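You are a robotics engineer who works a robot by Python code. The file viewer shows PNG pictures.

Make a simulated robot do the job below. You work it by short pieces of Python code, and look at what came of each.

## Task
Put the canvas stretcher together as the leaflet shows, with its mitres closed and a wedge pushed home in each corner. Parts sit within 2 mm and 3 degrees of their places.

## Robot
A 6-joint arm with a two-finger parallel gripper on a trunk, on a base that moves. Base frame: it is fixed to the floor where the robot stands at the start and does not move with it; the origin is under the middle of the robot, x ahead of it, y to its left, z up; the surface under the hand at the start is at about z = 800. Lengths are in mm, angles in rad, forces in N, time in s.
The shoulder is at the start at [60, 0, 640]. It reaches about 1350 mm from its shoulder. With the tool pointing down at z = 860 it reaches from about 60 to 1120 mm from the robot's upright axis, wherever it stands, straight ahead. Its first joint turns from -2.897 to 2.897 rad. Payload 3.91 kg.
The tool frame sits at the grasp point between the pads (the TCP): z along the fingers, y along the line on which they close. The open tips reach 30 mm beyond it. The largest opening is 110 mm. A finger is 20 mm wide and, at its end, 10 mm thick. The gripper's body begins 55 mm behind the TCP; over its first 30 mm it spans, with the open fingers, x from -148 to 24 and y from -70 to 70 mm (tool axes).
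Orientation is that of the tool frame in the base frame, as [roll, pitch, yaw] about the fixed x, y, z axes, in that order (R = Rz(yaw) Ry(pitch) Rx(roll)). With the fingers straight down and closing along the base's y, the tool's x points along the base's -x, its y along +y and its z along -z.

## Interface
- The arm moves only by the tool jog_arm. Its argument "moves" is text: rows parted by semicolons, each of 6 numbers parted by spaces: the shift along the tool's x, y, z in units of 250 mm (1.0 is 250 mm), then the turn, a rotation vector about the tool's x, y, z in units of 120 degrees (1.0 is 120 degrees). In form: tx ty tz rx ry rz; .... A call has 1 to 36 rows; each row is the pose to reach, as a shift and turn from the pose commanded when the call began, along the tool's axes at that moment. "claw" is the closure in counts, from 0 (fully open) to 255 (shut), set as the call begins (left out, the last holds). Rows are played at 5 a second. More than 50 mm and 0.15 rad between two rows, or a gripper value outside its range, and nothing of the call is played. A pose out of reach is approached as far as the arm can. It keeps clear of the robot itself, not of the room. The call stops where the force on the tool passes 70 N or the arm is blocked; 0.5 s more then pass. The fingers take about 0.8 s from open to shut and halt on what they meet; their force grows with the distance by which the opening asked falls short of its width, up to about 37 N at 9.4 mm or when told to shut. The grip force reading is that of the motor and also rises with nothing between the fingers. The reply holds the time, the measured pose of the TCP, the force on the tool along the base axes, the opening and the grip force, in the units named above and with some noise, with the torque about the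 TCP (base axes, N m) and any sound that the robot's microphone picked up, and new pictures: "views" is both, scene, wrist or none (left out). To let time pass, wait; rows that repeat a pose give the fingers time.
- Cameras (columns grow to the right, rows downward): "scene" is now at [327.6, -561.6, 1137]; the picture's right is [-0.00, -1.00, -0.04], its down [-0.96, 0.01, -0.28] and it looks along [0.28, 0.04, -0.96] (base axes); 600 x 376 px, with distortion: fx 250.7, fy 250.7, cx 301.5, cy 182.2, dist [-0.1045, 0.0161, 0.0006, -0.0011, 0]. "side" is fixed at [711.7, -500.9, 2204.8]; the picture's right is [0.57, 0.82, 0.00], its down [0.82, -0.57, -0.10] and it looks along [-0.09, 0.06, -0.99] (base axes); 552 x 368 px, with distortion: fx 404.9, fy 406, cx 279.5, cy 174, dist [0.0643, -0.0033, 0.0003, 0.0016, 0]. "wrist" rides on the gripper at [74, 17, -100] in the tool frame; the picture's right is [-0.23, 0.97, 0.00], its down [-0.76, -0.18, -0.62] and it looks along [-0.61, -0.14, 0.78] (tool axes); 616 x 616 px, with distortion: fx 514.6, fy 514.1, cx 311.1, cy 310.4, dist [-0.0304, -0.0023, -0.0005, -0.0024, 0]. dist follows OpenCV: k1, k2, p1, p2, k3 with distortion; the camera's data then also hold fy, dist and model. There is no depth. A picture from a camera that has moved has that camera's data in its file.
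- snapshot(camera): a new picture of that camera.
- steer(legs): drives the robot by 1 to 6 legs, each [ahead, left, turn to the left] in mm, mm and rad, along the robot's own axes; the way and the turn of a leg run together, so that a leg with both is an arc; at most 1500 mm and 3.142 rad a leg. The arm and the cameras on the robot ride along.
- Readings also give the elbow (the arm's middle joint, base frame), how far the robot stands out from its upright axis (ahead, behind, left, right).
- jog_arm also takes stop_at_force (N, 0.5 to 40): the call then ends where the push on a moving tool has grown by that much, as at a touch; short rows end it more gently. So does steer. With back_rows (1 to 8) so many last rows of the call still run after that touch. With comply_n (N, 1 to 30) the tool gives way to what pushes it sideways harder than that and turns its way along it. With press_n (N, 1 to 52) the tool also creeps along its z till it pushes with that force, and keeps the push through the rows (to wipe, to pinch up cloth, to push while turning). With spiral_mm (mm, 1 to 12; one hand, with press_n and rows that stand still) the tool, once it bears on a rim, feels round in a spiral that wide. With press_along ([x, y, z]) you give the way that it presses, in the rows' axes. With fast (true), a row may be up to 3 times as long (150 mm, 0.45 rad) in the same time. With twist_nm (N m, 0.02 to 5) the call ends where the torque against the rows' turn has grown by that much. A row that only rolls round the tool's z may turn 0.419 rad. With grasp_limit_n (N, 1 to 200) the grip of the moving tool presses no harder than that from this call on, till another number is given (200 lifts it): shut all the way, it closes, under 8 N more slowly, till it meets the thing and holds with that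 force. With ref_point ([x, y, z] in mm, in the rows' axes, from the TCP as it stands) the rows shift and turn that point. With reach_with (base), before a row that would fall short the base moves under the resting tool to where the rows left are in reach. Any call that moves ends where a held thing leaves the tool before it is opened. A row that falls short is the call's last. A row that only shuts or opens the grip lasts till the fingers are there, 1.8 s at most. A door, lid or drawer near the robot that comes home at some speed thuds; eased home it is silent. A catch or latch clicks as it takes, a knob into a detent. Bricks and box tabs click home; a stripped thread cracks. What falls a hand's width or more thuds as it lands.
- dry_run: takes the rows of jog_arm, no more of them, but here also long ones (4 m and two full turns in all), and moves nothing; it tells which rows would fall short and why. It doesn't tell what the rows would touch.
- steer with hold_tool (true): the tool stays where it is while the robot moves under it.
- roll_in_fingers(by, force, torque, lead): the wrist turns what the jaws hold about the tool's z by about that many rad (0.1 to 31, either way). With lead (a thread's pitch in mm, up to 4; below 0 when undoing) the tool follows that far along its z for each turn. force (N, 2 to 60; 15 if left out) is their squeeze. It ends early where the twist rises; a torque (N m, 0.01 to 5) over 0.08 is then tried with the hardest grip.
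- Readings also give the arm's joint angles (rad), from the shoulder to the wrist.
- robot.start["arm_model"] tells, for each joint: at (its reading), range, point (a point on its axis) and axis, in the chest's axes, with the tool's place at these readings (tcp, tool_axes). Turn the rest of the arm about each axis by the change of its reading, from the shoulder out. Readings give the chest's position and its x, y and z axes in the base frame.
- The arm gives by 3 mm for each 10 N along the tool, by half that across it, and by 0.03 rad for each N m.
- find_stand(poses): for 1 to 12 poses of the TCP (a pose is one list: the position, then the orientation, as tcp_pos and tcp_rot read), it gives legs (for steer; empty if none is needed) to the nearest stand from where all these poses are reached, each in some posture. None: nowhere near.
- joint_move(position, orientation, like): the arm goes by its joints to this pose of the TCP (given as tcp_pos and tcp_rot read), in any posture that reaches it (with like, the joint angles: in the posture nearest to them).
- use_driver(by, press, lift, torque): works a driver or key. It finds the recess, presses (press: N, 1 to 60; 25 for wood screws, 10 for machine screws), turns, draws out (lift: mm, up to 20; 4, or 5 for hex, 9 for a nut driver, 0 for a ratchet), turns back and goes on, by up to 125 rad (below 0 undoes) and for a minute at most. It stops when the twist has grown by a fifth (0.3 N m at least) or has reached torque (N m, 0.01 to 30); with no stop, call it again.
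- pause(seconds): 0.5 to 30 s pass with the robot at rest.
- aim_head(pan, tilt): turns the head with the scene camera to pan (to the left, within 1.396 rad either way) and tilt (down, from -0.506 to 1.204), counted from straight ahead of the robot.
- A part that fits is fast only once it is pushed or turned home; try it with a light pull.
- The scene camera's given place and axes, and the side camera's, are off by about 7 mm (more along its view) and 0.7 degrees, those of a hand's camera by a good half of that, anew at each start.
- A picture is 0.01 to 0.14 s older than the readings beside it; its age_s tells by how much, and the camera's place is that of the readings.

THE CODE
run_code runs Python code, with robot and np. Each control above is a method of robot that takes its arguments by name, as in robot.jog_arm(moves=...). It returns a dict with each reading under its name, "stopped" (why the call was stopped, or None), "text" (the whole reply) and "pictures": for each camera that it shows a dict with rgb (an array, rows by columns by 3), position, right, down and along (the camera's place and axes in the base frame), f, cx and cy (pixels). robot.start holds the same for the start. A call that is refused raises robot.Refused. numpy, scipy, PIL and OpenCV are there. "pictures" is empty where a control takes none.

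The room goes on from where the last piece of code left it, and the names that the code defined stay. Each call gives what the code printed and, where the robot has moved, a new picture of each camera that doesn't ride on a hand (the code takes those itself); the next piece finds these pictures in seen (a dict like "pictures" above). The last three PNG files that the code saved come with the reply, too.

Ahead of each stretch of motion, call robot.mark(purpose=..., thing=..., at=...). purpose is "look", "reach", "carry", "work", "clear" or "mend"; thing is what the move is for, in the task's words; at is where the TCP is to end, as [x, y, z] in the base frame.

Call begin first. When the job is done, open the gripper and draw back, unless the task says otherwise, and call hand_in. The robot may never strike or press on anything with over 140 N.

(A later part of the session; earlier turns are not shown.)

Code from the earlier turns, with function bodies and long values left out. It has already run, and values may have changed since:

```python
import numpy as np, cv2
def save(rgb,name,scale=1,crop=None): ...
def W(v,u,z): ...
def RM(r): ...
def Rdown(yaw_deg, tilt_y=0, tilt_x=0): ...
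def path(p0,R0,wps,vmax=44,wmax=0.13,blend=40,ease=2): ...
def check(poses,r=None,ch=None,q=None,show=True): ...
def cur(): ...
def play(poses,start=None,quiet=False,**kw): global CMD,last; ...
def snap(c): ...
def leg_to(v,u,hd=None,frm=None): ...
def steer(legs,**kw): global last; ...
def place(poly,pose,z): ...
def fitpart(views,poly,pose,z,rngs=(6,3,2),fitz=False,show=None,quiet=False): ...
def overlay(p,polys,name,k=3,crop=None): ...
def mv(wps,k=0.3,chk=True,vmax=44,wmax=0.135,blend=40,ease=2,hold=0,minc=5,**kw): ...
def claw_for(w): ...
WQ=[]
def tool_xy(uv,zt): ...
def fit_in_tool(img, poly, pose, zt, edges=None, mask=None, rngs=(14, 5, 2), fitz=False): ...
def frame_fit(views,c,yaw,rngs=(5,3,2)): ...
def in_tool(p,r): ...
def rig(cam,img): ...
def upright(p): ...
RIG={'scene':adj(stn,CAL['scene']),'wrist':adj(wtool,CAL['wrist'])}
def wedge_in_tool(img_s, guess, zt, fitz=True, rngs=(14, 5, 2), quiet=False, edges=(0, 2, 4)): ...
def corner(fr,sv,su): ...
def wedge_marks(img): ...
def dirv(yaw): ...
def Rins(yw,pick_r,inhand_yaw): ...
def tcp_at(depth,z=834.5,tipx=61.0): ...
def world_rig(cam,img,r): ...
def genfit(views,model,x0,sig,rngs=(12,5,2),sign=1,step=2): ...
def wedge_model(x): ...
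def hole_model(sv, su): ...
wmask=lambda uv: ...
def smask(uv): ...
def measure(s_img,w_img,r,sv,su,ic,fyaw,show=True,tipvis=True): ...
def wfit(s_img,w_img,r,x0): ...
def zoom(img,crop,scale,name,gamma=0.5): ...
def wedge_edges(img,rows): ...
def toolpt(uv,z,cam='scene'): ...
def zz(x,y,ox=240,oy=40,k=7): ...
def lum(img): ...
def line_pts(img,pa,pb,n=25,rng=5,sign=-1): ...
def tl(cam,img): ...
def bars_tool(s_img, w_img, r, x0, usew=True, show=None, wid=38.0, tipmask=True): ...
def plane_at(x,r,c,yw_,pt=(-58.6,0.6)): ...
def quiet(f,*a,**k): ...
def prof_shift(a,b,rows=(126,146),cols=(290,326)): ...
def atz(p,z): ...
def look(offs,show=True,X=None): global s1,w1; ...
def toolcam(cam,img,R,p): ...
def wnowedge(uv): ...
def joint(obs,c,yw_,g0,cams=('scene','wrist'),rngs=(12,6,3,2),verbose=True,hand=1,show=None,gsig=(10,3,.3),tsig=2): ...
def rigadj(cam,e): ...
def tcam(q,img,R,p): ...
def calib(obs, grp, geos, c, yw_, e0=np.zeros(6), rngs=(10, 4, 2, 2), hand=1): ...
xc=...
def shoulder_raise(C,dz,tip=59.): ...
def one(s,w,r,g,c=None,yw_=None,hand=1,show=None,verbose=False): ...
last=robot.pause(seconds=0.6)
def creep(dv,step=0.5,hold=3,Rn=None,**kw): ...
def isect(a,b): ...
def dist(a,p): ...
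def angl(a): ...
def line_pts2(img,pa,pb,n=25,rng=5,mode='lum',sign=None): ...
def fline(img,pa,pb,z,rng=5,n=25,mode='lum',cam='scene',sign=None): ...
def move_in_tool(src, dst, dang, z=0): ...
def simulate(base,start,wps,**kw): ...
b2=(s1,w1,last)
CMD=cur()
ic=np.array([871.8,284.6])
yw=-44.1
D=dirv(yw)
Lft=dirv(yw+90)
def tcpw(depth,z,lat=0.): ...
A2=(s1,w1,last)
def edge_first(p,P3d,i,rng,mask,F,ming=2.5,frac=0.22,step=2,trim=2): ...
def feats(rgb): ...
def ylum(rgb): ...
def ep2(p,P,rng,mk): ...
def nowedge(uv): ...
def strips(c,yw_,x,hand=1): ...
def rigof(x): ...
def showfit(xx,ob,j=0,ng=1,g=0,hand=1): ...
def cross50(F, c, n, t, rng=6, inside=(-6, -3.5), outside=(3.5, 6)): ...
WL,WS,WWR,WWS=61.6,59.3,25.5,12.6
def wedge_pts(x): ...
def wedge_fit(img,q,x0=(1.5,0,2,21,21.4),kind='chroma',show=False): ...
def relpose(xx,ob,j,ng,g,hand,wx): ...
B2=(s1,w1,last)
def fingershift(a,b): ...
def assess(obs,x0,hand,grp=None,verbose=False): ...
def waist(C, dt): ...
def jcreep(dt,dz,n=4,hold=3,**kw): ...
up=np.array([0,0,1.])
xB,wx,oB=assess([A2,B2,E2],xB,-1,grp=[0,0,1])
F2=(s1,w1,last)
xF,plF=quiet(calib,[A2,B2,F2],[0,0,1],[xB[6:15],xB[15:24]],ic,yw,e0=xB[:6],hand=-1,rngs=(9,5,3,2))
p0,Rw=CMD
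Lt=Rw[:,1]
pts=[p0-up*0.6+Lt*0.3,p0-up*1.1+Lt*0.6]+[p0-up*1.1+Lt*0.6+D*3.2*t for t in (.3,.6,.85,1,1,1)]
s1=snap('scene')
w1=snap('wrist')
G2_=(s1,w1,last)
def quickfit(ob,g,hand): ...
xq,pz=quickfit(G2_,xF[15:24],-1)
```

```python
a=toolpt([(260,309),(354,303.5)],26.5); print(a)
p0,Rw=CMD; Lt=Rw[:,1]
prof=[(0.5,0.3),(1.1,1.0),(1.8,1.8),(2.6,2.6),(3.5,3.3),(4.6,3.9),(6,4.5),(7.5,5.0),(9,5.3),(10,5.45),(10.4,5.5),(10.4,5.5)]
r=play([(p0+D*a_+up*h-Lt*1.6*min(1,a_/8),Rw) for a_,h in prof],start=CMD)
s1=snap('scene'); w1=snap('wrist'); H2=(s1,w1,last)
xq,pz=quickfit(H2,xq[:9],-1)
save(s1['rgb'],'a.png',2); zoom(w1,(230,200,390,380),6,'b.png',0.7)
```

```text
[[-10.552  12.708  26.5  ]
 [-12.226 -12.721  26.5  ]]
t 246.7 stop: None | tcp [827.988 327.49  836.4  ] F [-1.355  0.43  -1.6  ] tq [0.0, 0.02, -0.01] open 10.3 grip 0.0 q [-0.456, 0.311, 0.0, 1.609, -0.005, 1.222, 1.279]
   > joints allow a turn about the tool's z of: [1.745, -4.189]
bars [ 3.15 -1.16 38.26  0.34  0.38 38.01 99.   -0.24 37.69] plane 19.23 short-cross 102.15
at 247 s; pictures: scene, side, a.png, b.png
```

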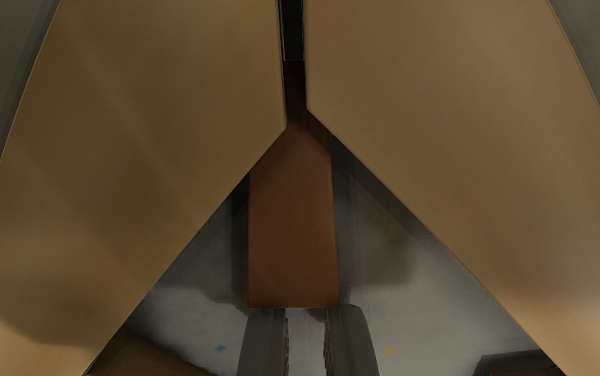

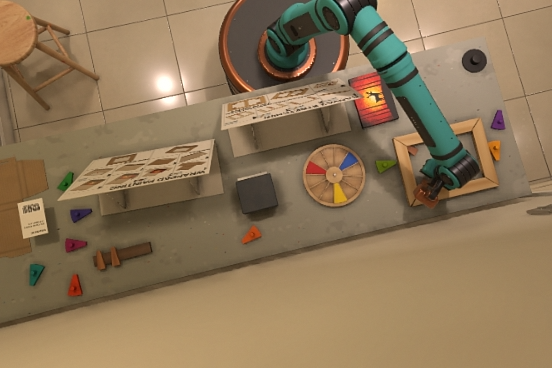

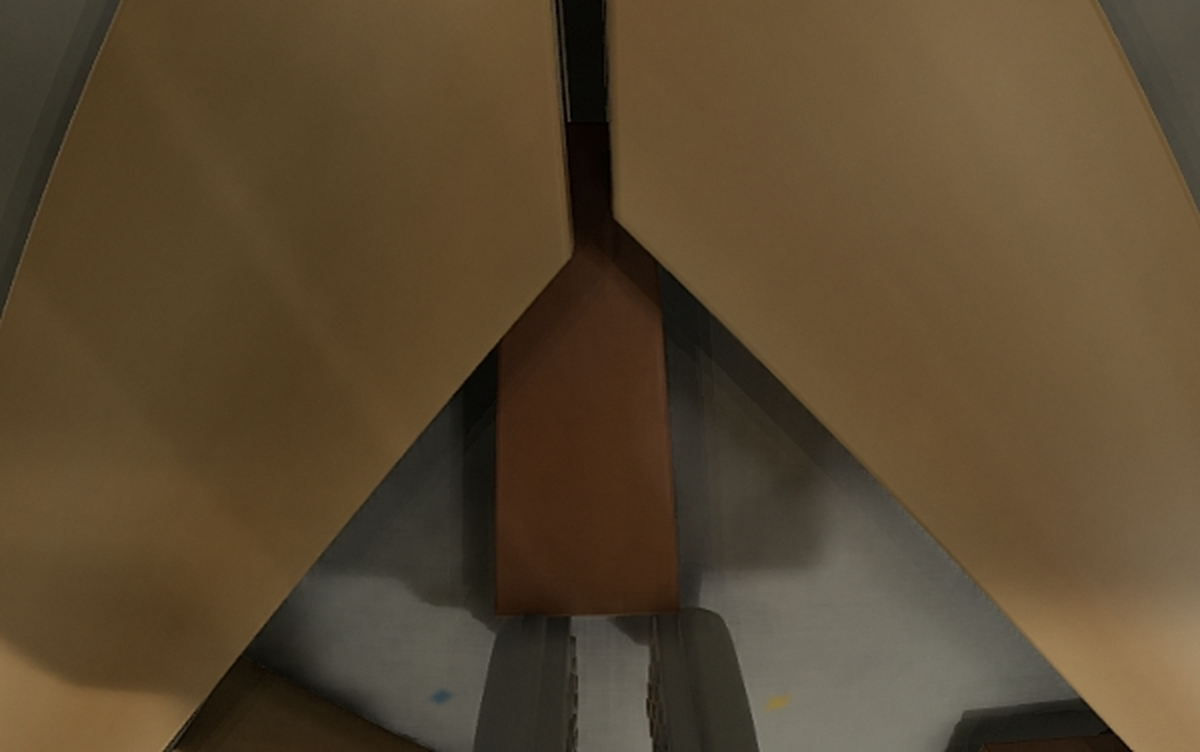

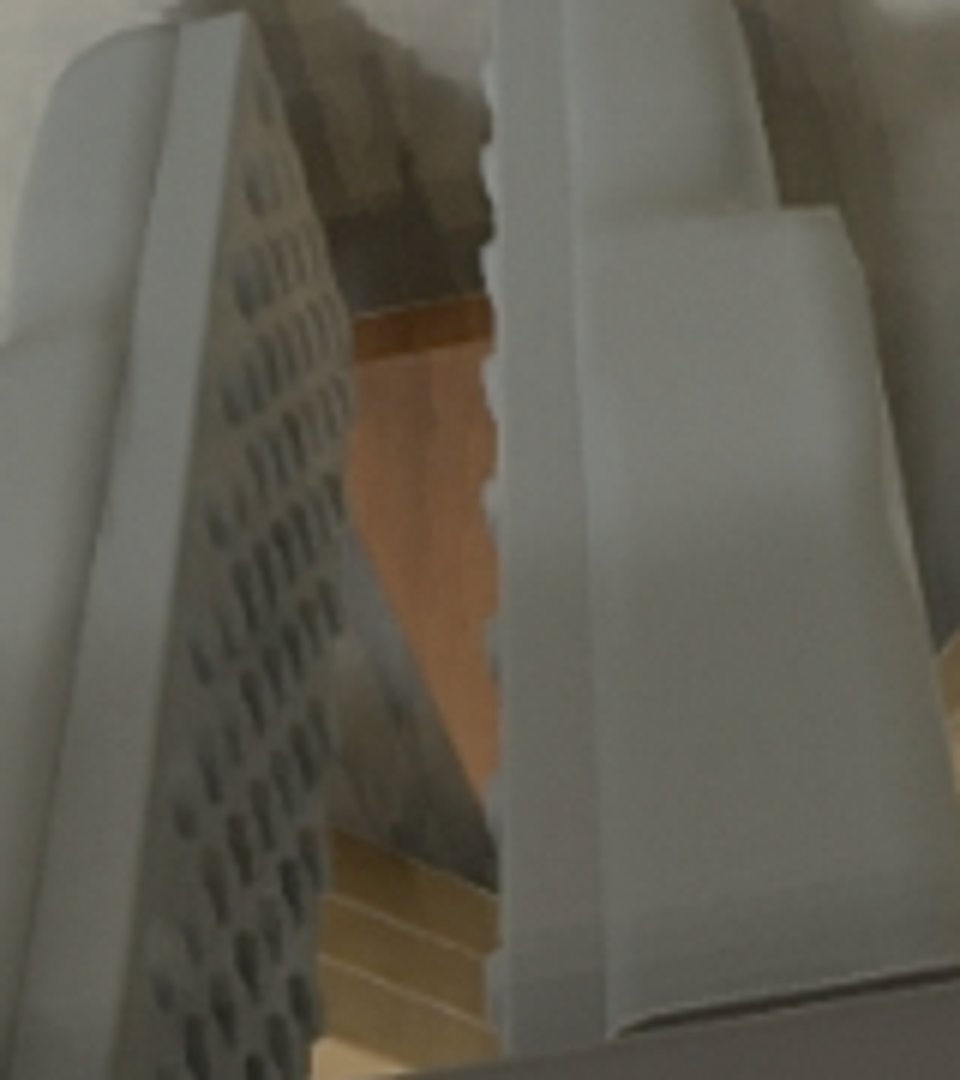

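```python
def rearfit(s,w,pl_,pr_,wpt):
    best=[]
    for z_ in np.arange(18,32,0.1):
        a=toolpt([pl_,pr_],z_); b=toolpt([wpt],z_,'wrist')[0]; d=a[1,:2]-a[0,:2]; d/=np.linalg.norm(d); best.append((abs((b[:2]-a[0,:2])@np.array([-d[1],d[0]])),z_,a))
    e,z_,a=min(best,key=lambda t:t[0]); print('rear top z %.1f'%z_,np.round(a[:,:2],2).tolist(),'width %.2f'%np.linalg.norm(a[0]-a[1])); return z_,a
zr,a=rearfit(s1,w1,(248.5,307),(339.5,307),(299.6,258.9))
print('tip',toolpt([(294,61)],pz+6.5),'short corner',toolpt([(307.5,109)],pz),'mitre',toolpt([(304.5,5)],pz),'edges',toolpt([(249,175),(331,150)],pz+7.3))
```

```text
rear top z 27.9 [[-9.64, 16.18], [-9.35, -9.18]] width 25.36
tip [[-70.791   2.595  25.731]] short corner [[-63.344   0.454  19.231]] mitre [[-77.908   0.918  19.231]] edges [[-49.473  12.085  26.531]
 [-54.636  -4.452  26.531]]
at 247 s; pictures: none, as the robot has not moved
```

```python
sv_=RIG['scene']; RIG['scene']=rigof(xc)
m=toolpt([zz(250,0,250,0,6),zz(358,1322,250,0,6)],14.62)[:,:2]; d=(m[0]-m[1]); d/=np.linalg.norm(d); n=np.array([-d[1],d[0]])
for nm,pt in (('face/chamfer',(478,426)),('chamfer/wall',(556,520)),('arm tip',(604,940))):
    q=toolpt([zz(*pt,250,0,6)],14.62+6.2)[0,:2]-m[1]; print(nm,'depth %.2f lateral %.2f'%(q@d,q@n))
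RIG['scene']=sv_
zoom(s1,(230,0,370,200),6,'a.png',0.4)
```

```text
face/chamfer depth 22.66 lateral 4.93
chamfer/wall depth 20.17 lateral 6.89
arm tip depth 8.42 lateral 8.00
at 247 s; pictures: a.png
```

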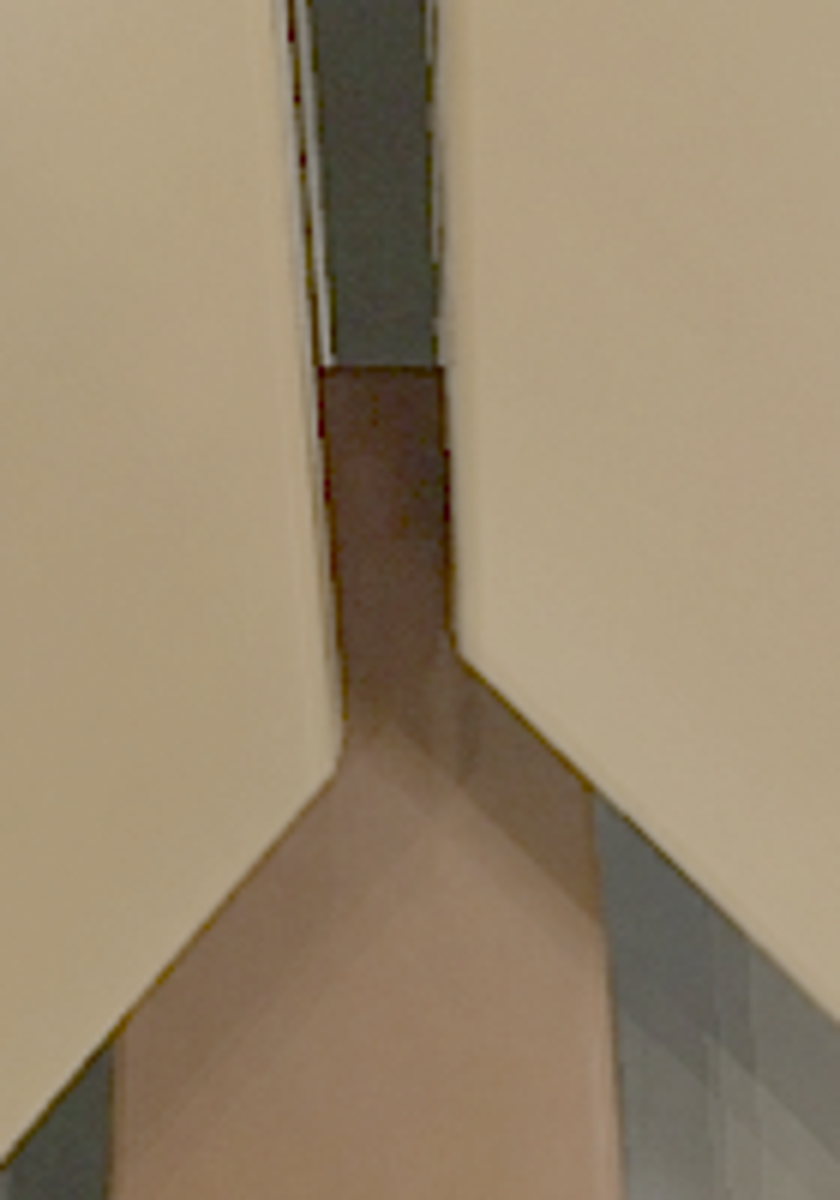

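```python
r=creep(D*4+up*0.3,step=0.8,hold=2)
s1=snap('scene'); w1=snap('wrist'); I2=(s1,w1,last)
xq,pz=quickfit(I2,xq[:9],-1)
zoom(np.hstack([H2[0]['rgb'][:,230:370],s1['rgb'][:,230:370]]),(0,0,280,330),4,'a.png',0.5)
```

```text
t 248.5 stop: None | tcp [831.285 323.527 837.7  ] F [-1.021  0.132 -0.6  ] tq [-0.03, -0.01, -0.01] open 10.3 grip 0.1 q [-0.45, 0.312, 0.0, 1.606, -0.005, 1.223, 1.272]
   > mean force: [0.13, 0.18, 0.48]
   > joints allow a turn about the tool's z of: [1.745, -4.189]
bars [ 5.16 -1.64 38.23  0.56  0.38 38.03 98.51 -0.26 37.69] plane 20.00 short-cross 103.66
at 249 s; pictures: scene, side, a.png
```

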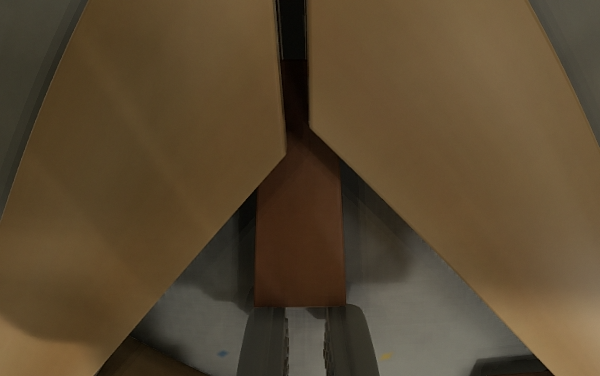

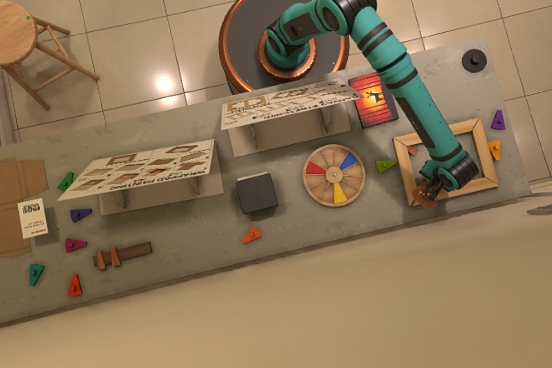

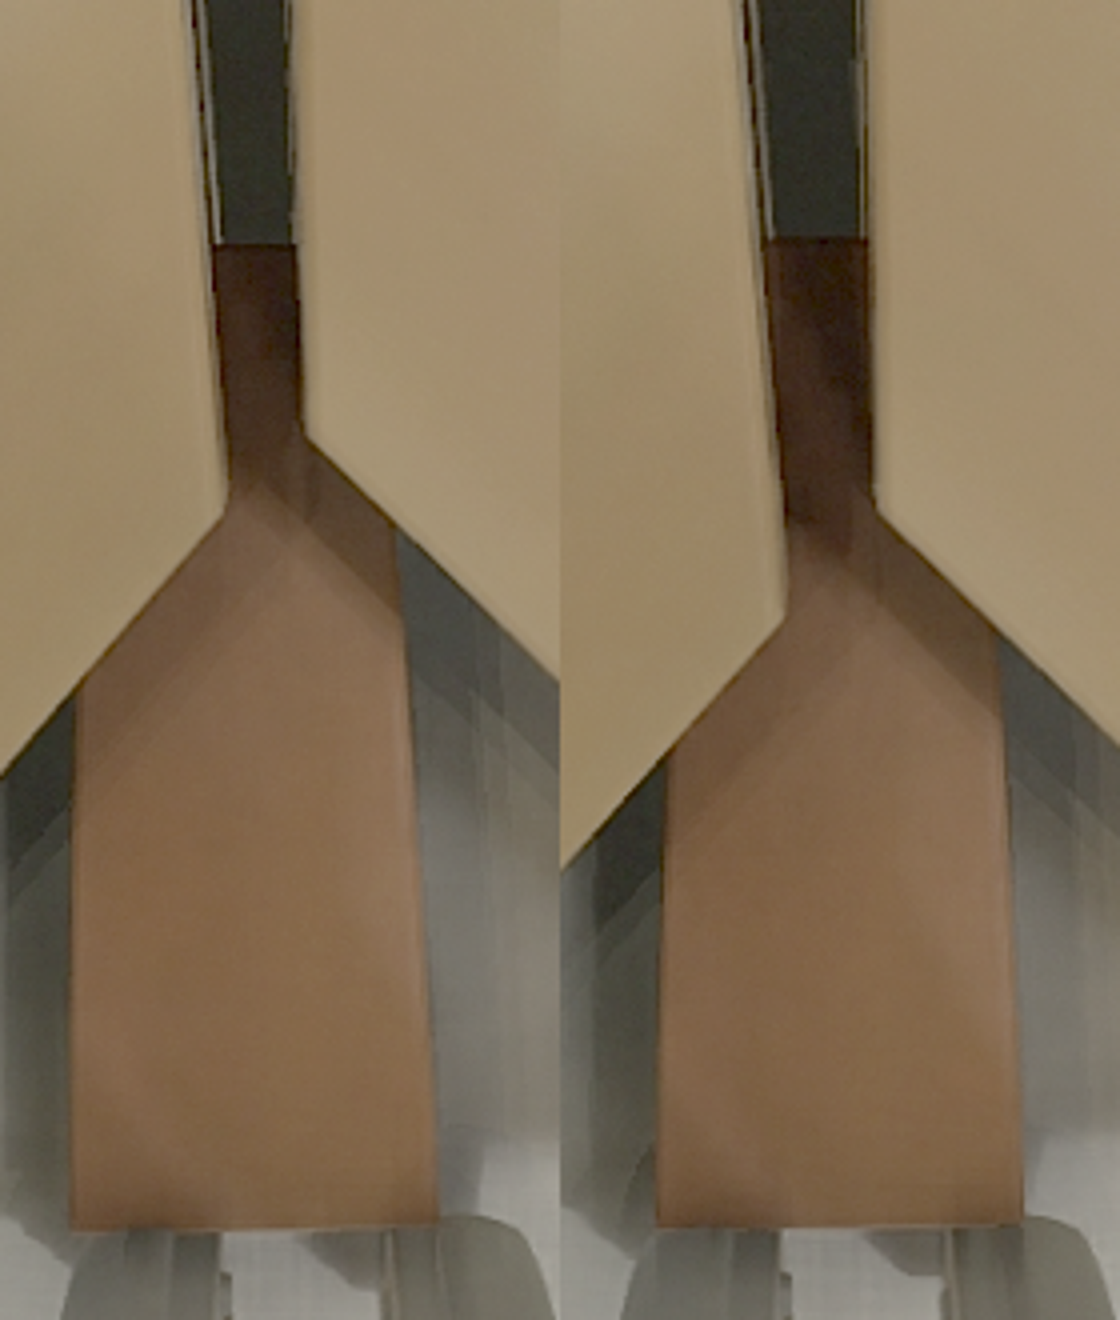

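```python
r=creep(D*10.5-Lft*1.5+up*0.2,step=1.3,hold=2)
s1=snap('scene'); w1=snap('wrist'); J2=(s1,w1,last)
xq,pz=quickfit(J2,xq[:9],-1)
zoom(np.hstack([I2[0]['rgb'][:,230:370],s1['rgb'][:,230:370]]),(0,0,280,330),4,'a.png',0.5)
```

```text
t 250.8 stop: None | tcp [838.528 315.86  838.8  ] F [ 0.649 -0.28  -0.7  ] tq [0.02, -0.05, 0.0] open 10.3 grip 0.0 q [-0.436, 0.316, 0.0, 1.6, -0.005, 1.225, 1.258]
   > mean force: [0.46, -0.17, 0.46]
   > joints allow a turn about the tool's z of: [1.745, -4.189]
bars [ 7.42 -2.66 38.2   1.23  0.4  38.03 99.47 -0.1  37.69] plane 20.33 short-cross 106.89
at 251 s; pictures: scene, side, a.png
```

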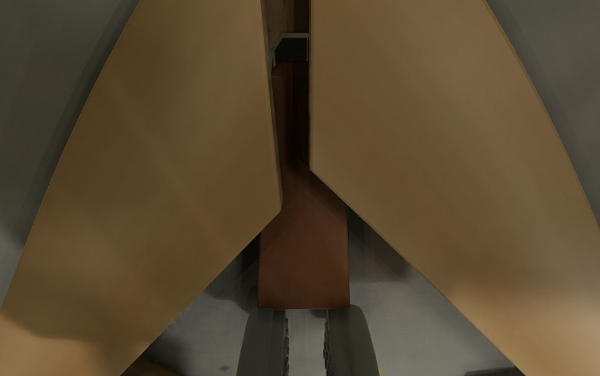

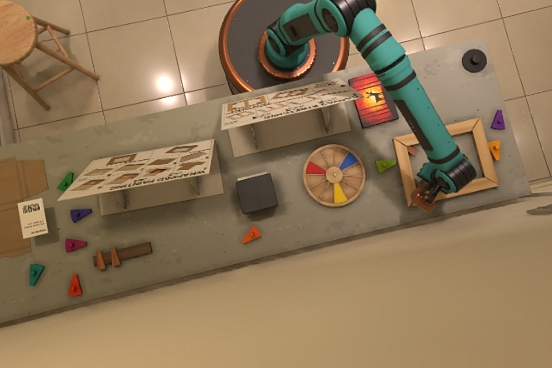

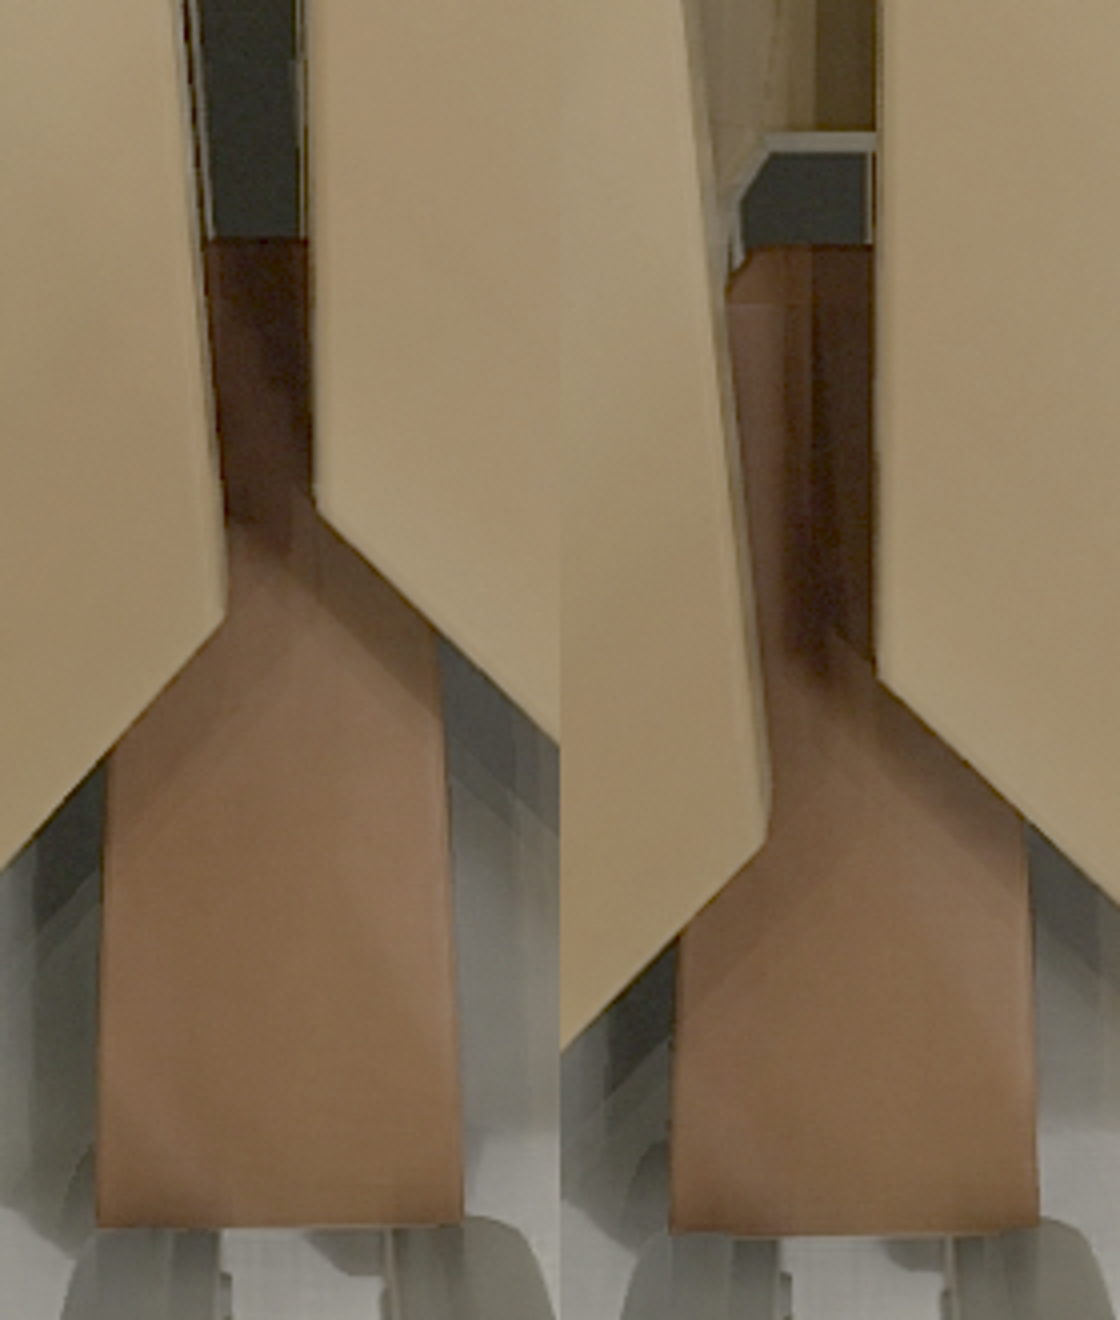

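```python
p0,Rw=CMD
r=play([(p0+D*5.0,Rw)]*3,start=CMD)
s1=snap('scene'); w1=snap('wrist'); K2=(s1,w1,last)
xq,pz=quickfit(K2,xq[:9],-1)
zoom(np.hstack([J2[0]['rgb'][:,230:370],s1['rgb'][:,230:370]]),(0,0,280,330),4,'a.png',0.5)
```

```text
t 251.5 stop: None | tcp [842.416 310.948 836.7  ] F [0.205 0.297 0.3  ] tq [0.01, 0.03, -0.01] open 10.3 grip 0.1 q [-0.429, 0.319, 0.0, 1.595, -0.005, 1.227, 1.253]
   > mean force: [-0.06, 0.18, 0.19]
   > joints allow a turn about the tool's z of: [1.745, -4.189]
bars [ 9.4  -2.86 38.17  1.48  0.39 38.   98.47  0.01 37.69] plane 20.05 short-cross 107.87
at 252 s; pictures: scene, side, a.png
```

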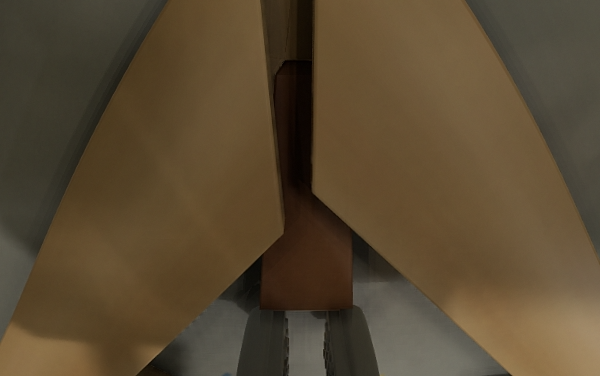

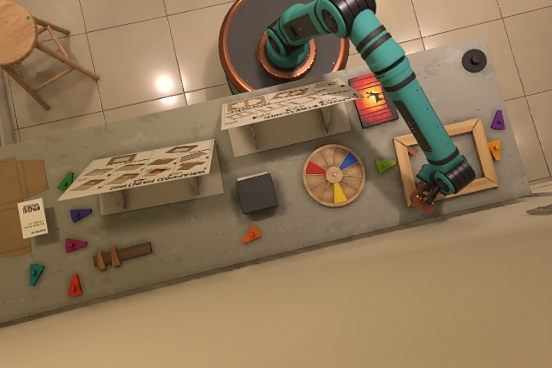

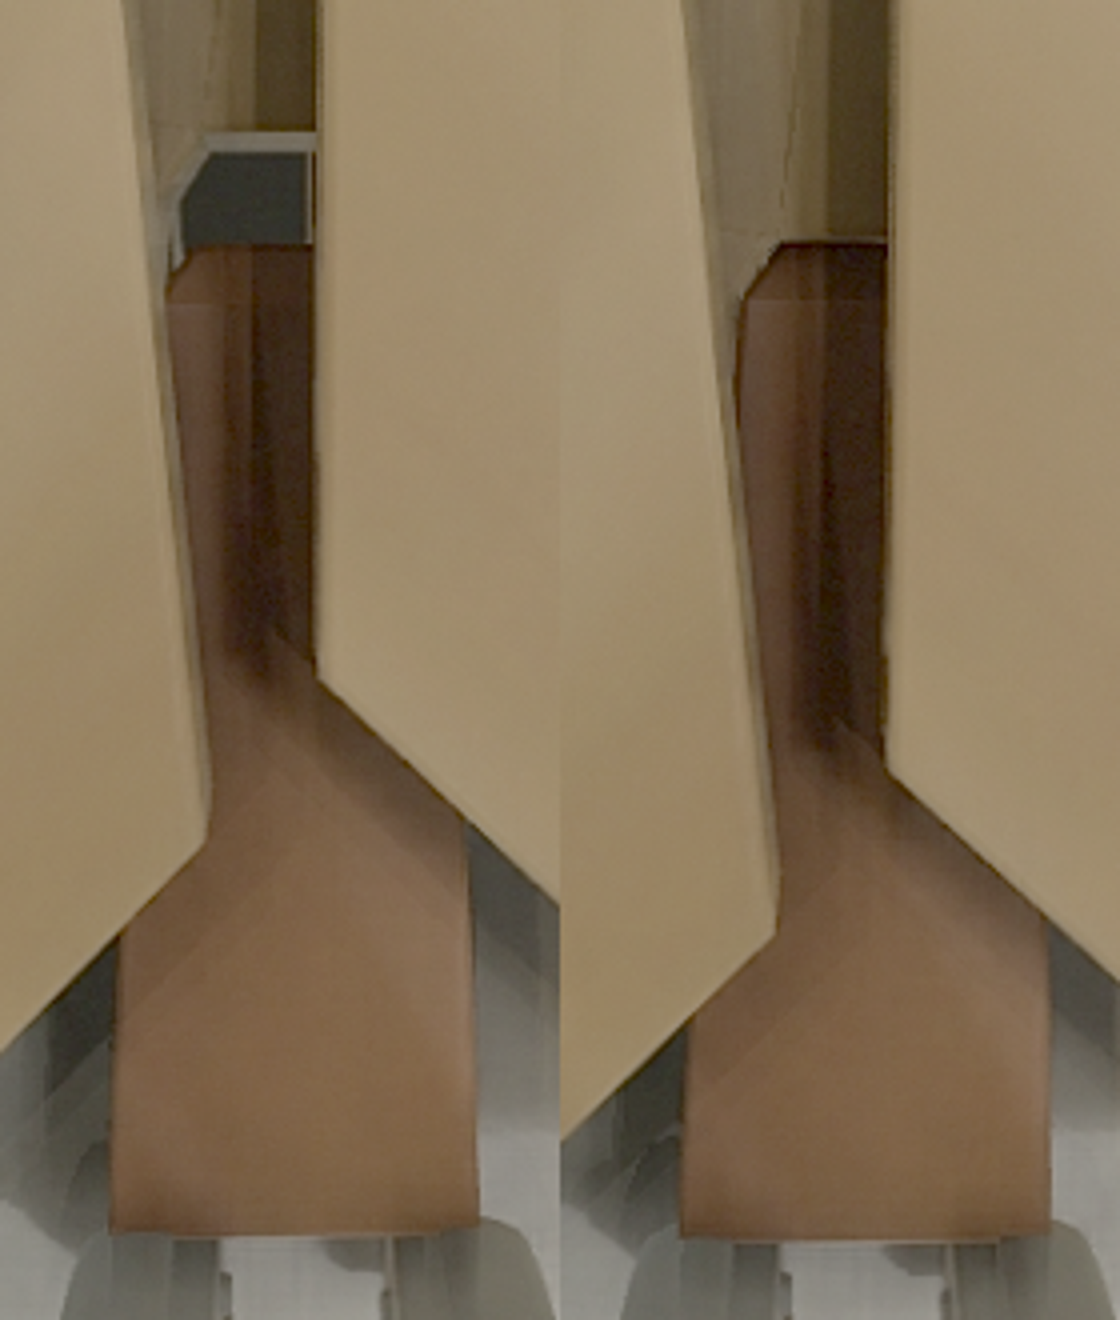

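```python
p0,Rw=CMD
robot.mark(purpose='clear',thing='wedge 2',at=list(np.round(W(805,295,1035),1)))
wps=[(p0-D*6+up*3,Rw),(p0-D*12+up*45,Rw),(W(805,295,1035),Rdown(-100))]
r=mv(wps,k=0.3,blend=8)
s1=snap('scene'); w1=snap('wrist'); ov2=(s1,w1,last); save(s1['rgb'],'a.png',3)
u=WQ[2][1]
robot.mark(purpose='reach',thing='wedge 3',at=list(np.round(W(883,u,882),1)))
steer([leg_to(90,-525)]); CMD=cur()
wps=[(W(845,-530,1020),Rdown(-125)),(W(866,u+25,985),Rdown(-150)),(W(881,u,915),Rdown(-175)),(W(882,u,882),Rdown(-178.6))]
q=check(path(CMD[0],CMD[1],wps+[(W(883.5,u,838),Rdown(-178.6))]))
```

```text
n 10 ikerr 0.0 dq 0.13 q [-0.43, 0.21, 0.0, 1.38, 0.0, 1.54, 2.17] {'leaf1': (75, 'fore', 0), 'leaf2': (444, 'upper', 0), 'box': (381, 'head', 4), 'edge': (117, 'upper', 0), 'wall': (29, 'head', 0)} elbow [ 305.688   68.53  1209.057]
t 254.1 stop: None | tcp [ 805.225  296.494 1034.2  ] F [-0.595 -0.129  0.   ] tq [0.0, 0.0, 0.01] open 10.3 grip 0.0 q [-0.433, 0.215, 0.0, 1.379, -0.003, 1.543, 2.178]
   > joints allow a turn about the tool's z of: [0.698, -5.061]
   off by [ 0.225  1.494 -0.8  ] [-2.594 -3.191 -0.045]
t 257.1 stop: None | tcp [ 805.737 -209.584 1035.1  ] F [-0.26   0.112 -0.3  ] tq [-0.01, 0.03, 0.04] open 10.3 grip 0.1 q [-0.433, 0.215, 0.0, 1.379, -0.003, 1.543, 2.176]
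base [  90.39  -512.826    0.   ] head 0.0 [-109.5, -508.7, -0.376]
n 20 ikerr 0.0 dq 0.12 q [0.33, 0.34, 0.0, 1.57, 0.0, 1.23, 2.79] {'leaf1': (139, 'fore', 0), 'leaf2': (10, 'fore', 19), 'box': (116, 'fing', 3), 'edge': (105, 'upper', 19), 'wall': (8, 'cam', 17)} elbow [ 380.944 -588.306 1182.03 ]
at 257 s; pictures: scene, side, a.png
```

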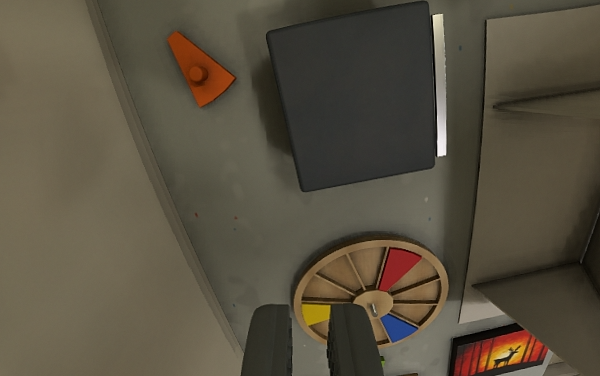

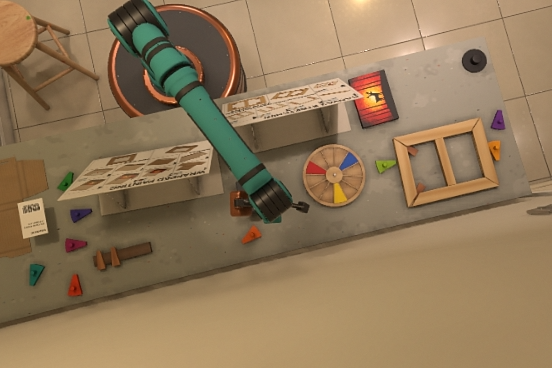

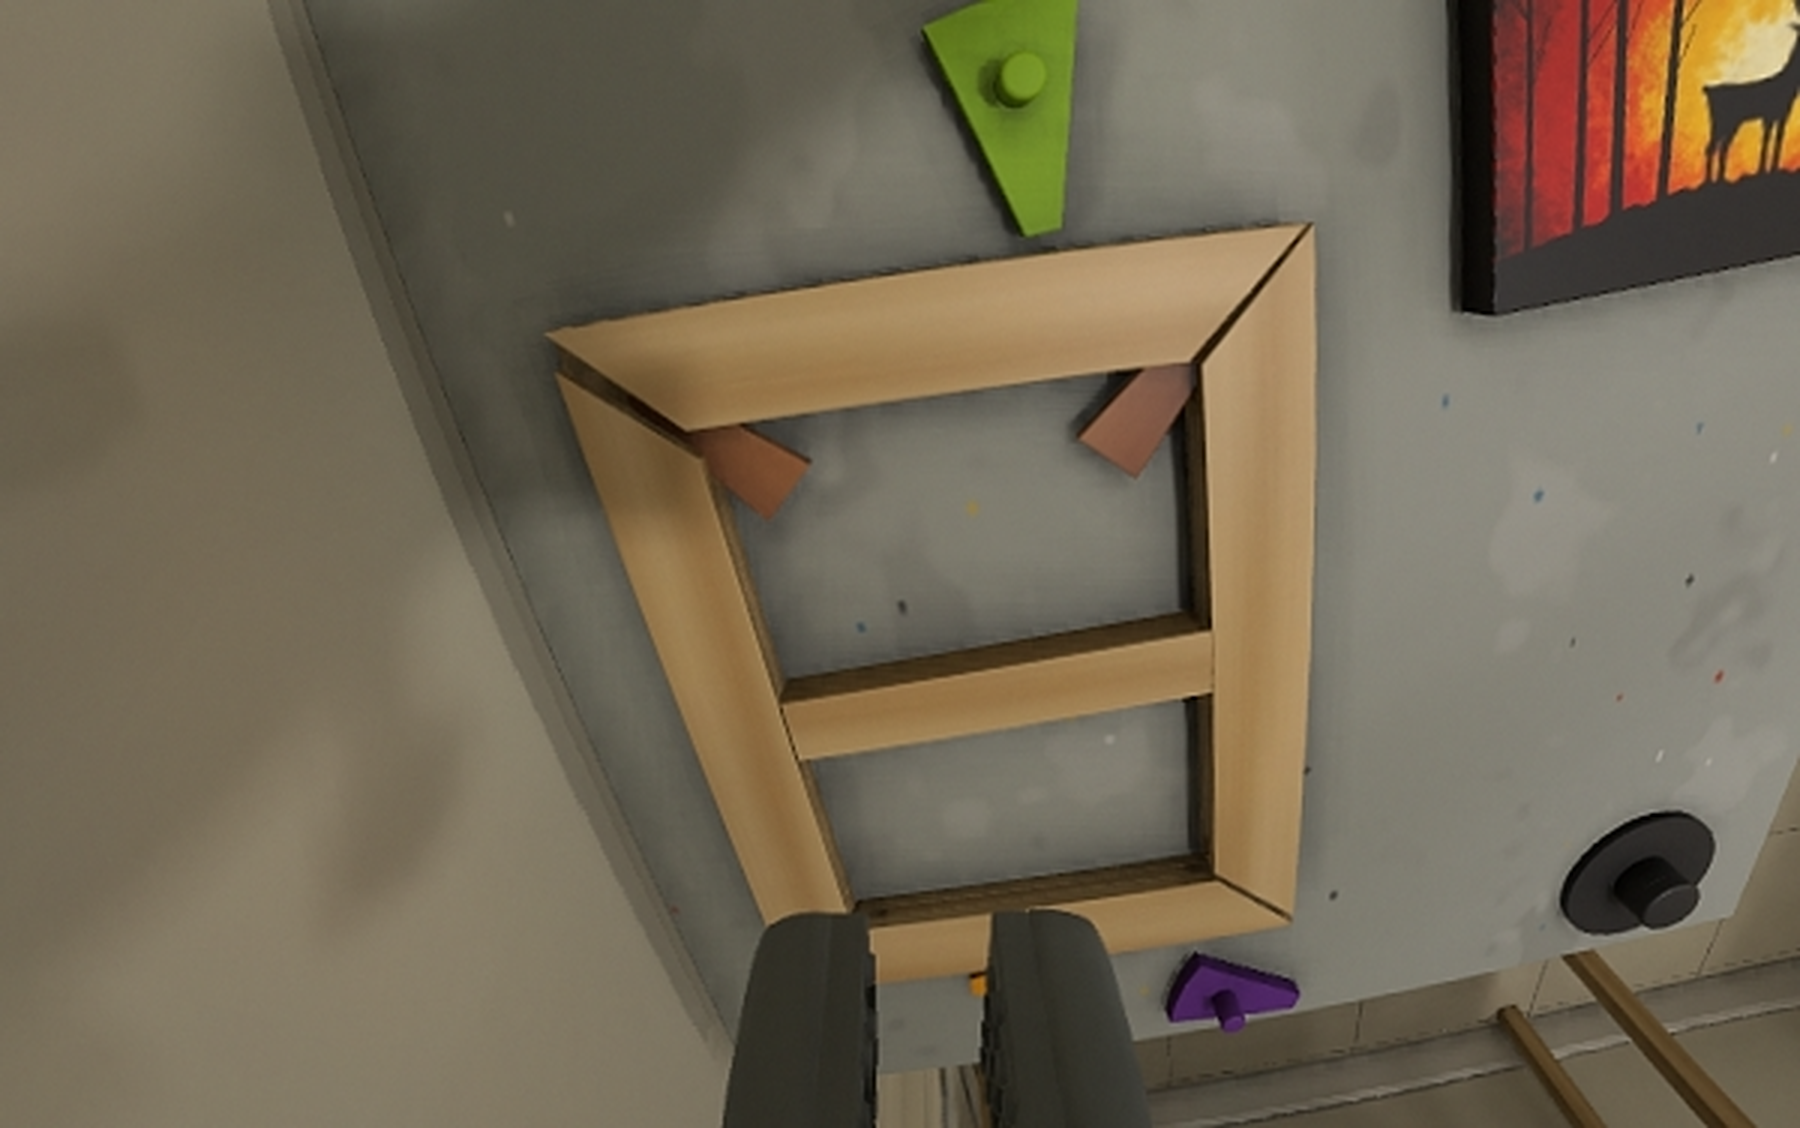

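```python
r=mv(wps,k=0.3,chk=False,claw=claw_for(36),hold=1)
s1=snap('scene'); w1=snap('wrist'); a3=(s1,w1,last)
RIG['scene']=rigadj('scene',(xc[:6]+xB[:6])/2)
def railfit(s,w,r,g):
    S=world_rig('scene',s,r); Wc=world_rig('wrist',w,r); WG=np.array([[0,-WWR/2],[WS,-WWS/2],[WL,-4.45],[WL,4.45],[WS,WWS/2],[0,WWR/2]])
    res=fitpart([(S,[0,2,4,5],lambda uv: smask(uv) or 272<uv[0]<350)],WG,g,816.4,rngs=(14,5,2))
    res2=fitpart([(Wc,[0,2,4],wmask)],WG,res,816.4,rngs=(6,3,2))
    overlay(S,[place(WG,res,816.4)],'a.png',2); overlay(Wc,[place(WG,res2,816.4)],'b.png',2,(0,0,616,420)); return res,res2
res,res2=railfit(s1,w1,last,(885,u,181.4))
```

```text
t 262.0 stop: None | tcp [ 881.739 -761.851  881.6  ] F [-1.375 -0.331 -0.7  ] tq [0.06, -0.02, -0.01] open 35.5 grip 0.0 q [0.328, 0.318, 0.0, 1.515, 0.005, 1.306, 2.787]
   > joints allow a turn about the tool's z of: [0.175, -5.76]
   off by [-0.261 -1.358 -0.4  ] [5.591 0.139 0.78 ]
pose [883.81, -759.57, 181.59] z 816.4 n [[14, 0, 1, 0, 14, 5]] med res 0.23
pose [882.44, -760.17, 181.82] z 816.4 n [[14, 0, 0, 0, 0, 0]] med res 0.03
at 262 s; pictures: scene, side, a.png, b.png
```

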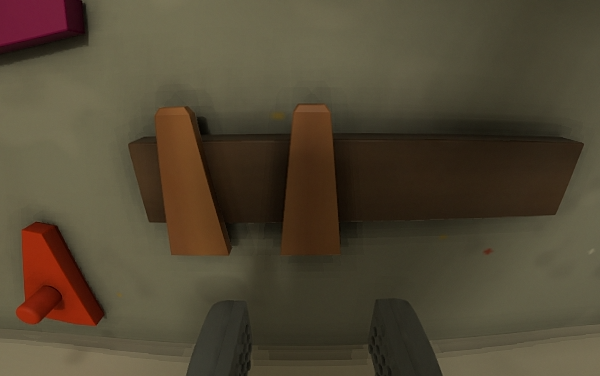

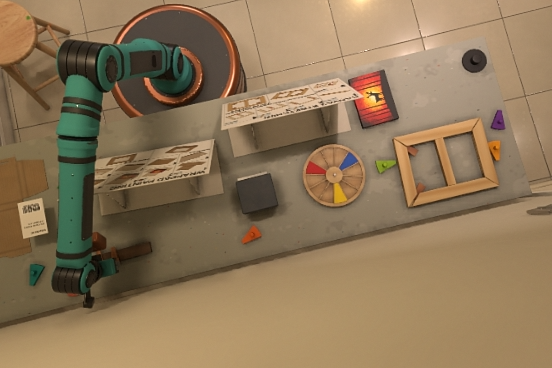

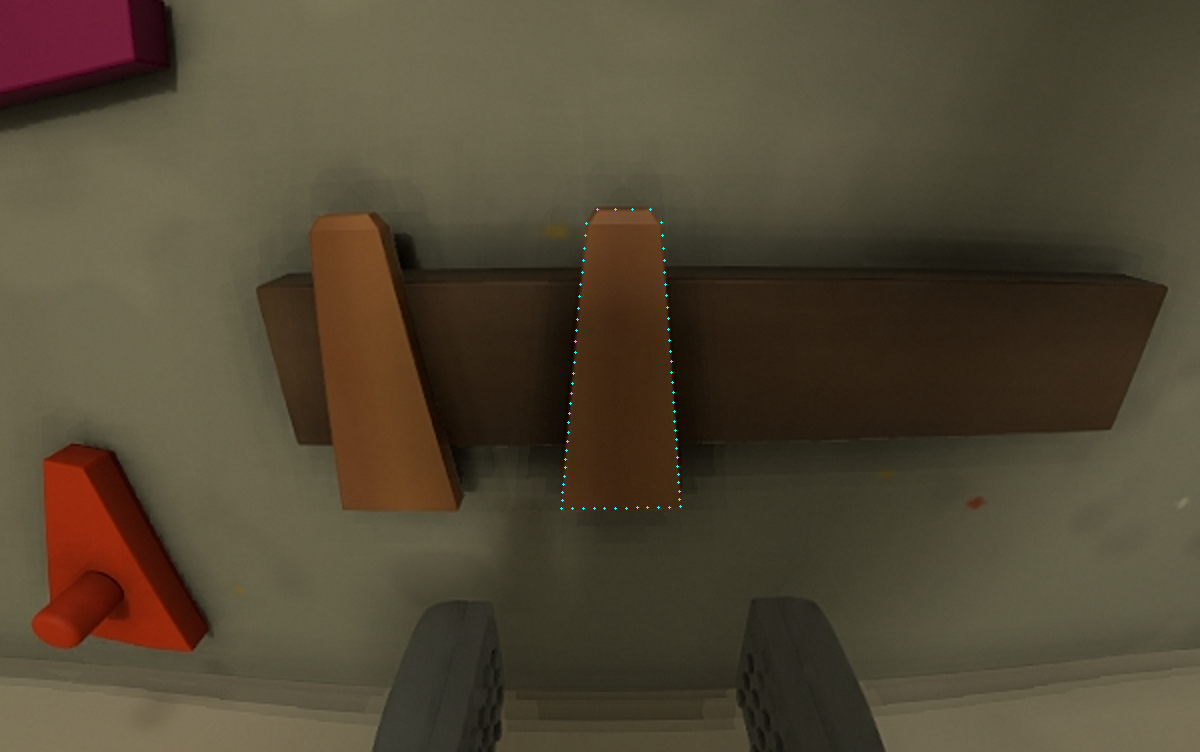

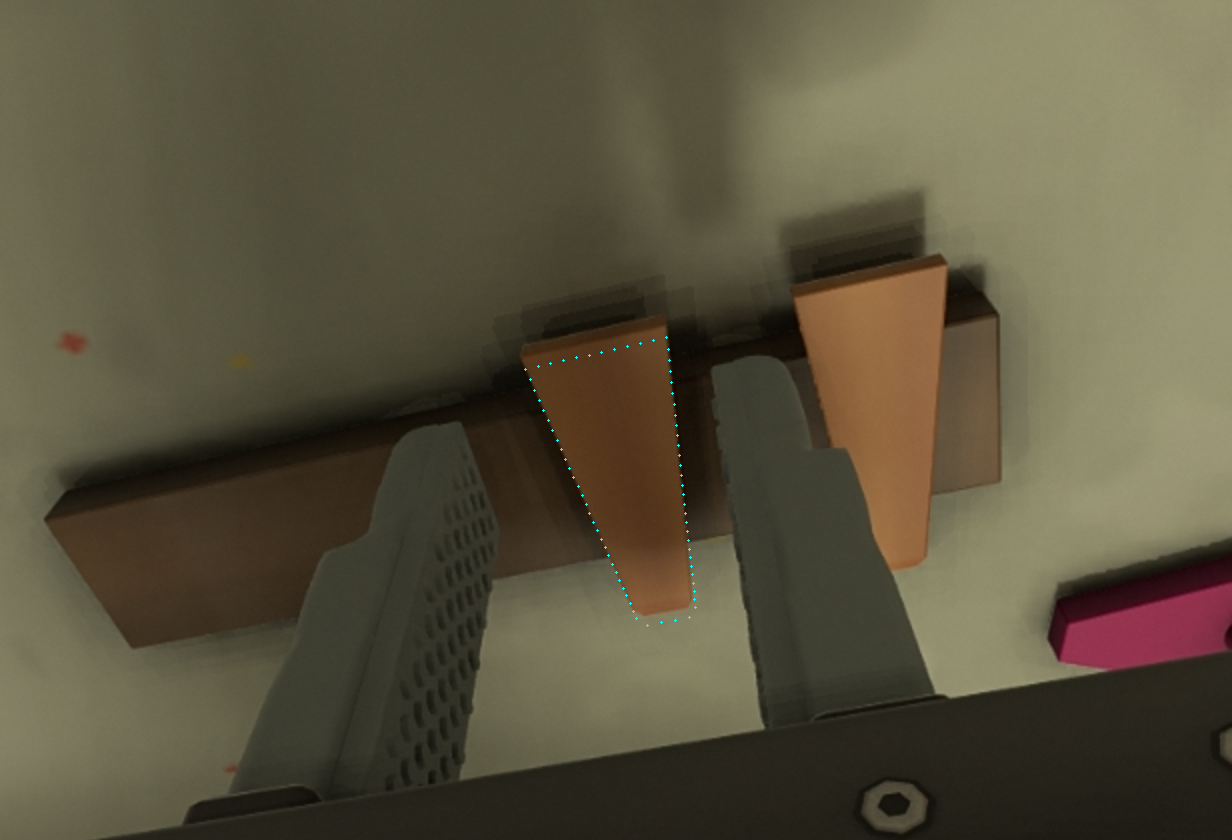

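```python
R=RM(last); p=np.array(last['tcp_pos'])
tgt=W(882.8,-760.3,838.6); tg=tgt-(p-CMD[0])*np.array([0.5,0.5,0.3]); Rg=Rdown(181.3-360)
robot.mark(purpose='reach',thing='wedge 3',at=list(np.round(tgt,1)))
r=mv([(atz(tg,858),Rg),(tg,Rg)],k=0,vmax=14,blend=8,hold=2)
s1=snap('scene'); w1=snap('wrist'); b3=(s1,w1,last)
print(np.round(wedge_fit(b2[0],RIG['scene'],(1,0,0,21,21))[0],2),np.round(wedge_fit(s1,RIG['scene'],(1,0,0,21,21))[0],2))
save(np.hstack([b2[0]['rgb'],s1['rgb']]),'a.png',1.6)
```

```text
n 8 ikerr 0.0 dq 0.02 q [0.33, 0.34, 0.0, 1.57, 0.0, 1.23, 2.79] {'leaf1': (242, 'upper', 2), 'leaf2': (10, 'fore', 5), 'box': (380, 'body', 3), 'edge': (105, 'upper', 4), 'wall': (8, 'cam', 2)} elbow [ 379.702 -589.606 1182.901]
t 263.6 stop: None | tcp [ 884.579 -762.229  839.   ] F [-0.558 -0.222  0.   ] tq [0.01, 0.0, 0.03] open 35.5 grip 0.1 q [0.328, 0.337, 0.0, 1.571, 0.005, 1.232, 2.787]
   > mean force: [0.26, 0.08, 0.07]
   > joints allow a turn about the tool's z of: [0.175, -5.76]
   off by [ 1.688 -2.404  0.316] [5.591 0.134 2.525]
[ 0.29  1.22  0.15 20.81 20.95] [ 1.14 -2.26  0.26 21.09 21.26]
at 264 s; pictures: scene, side, a.png
```

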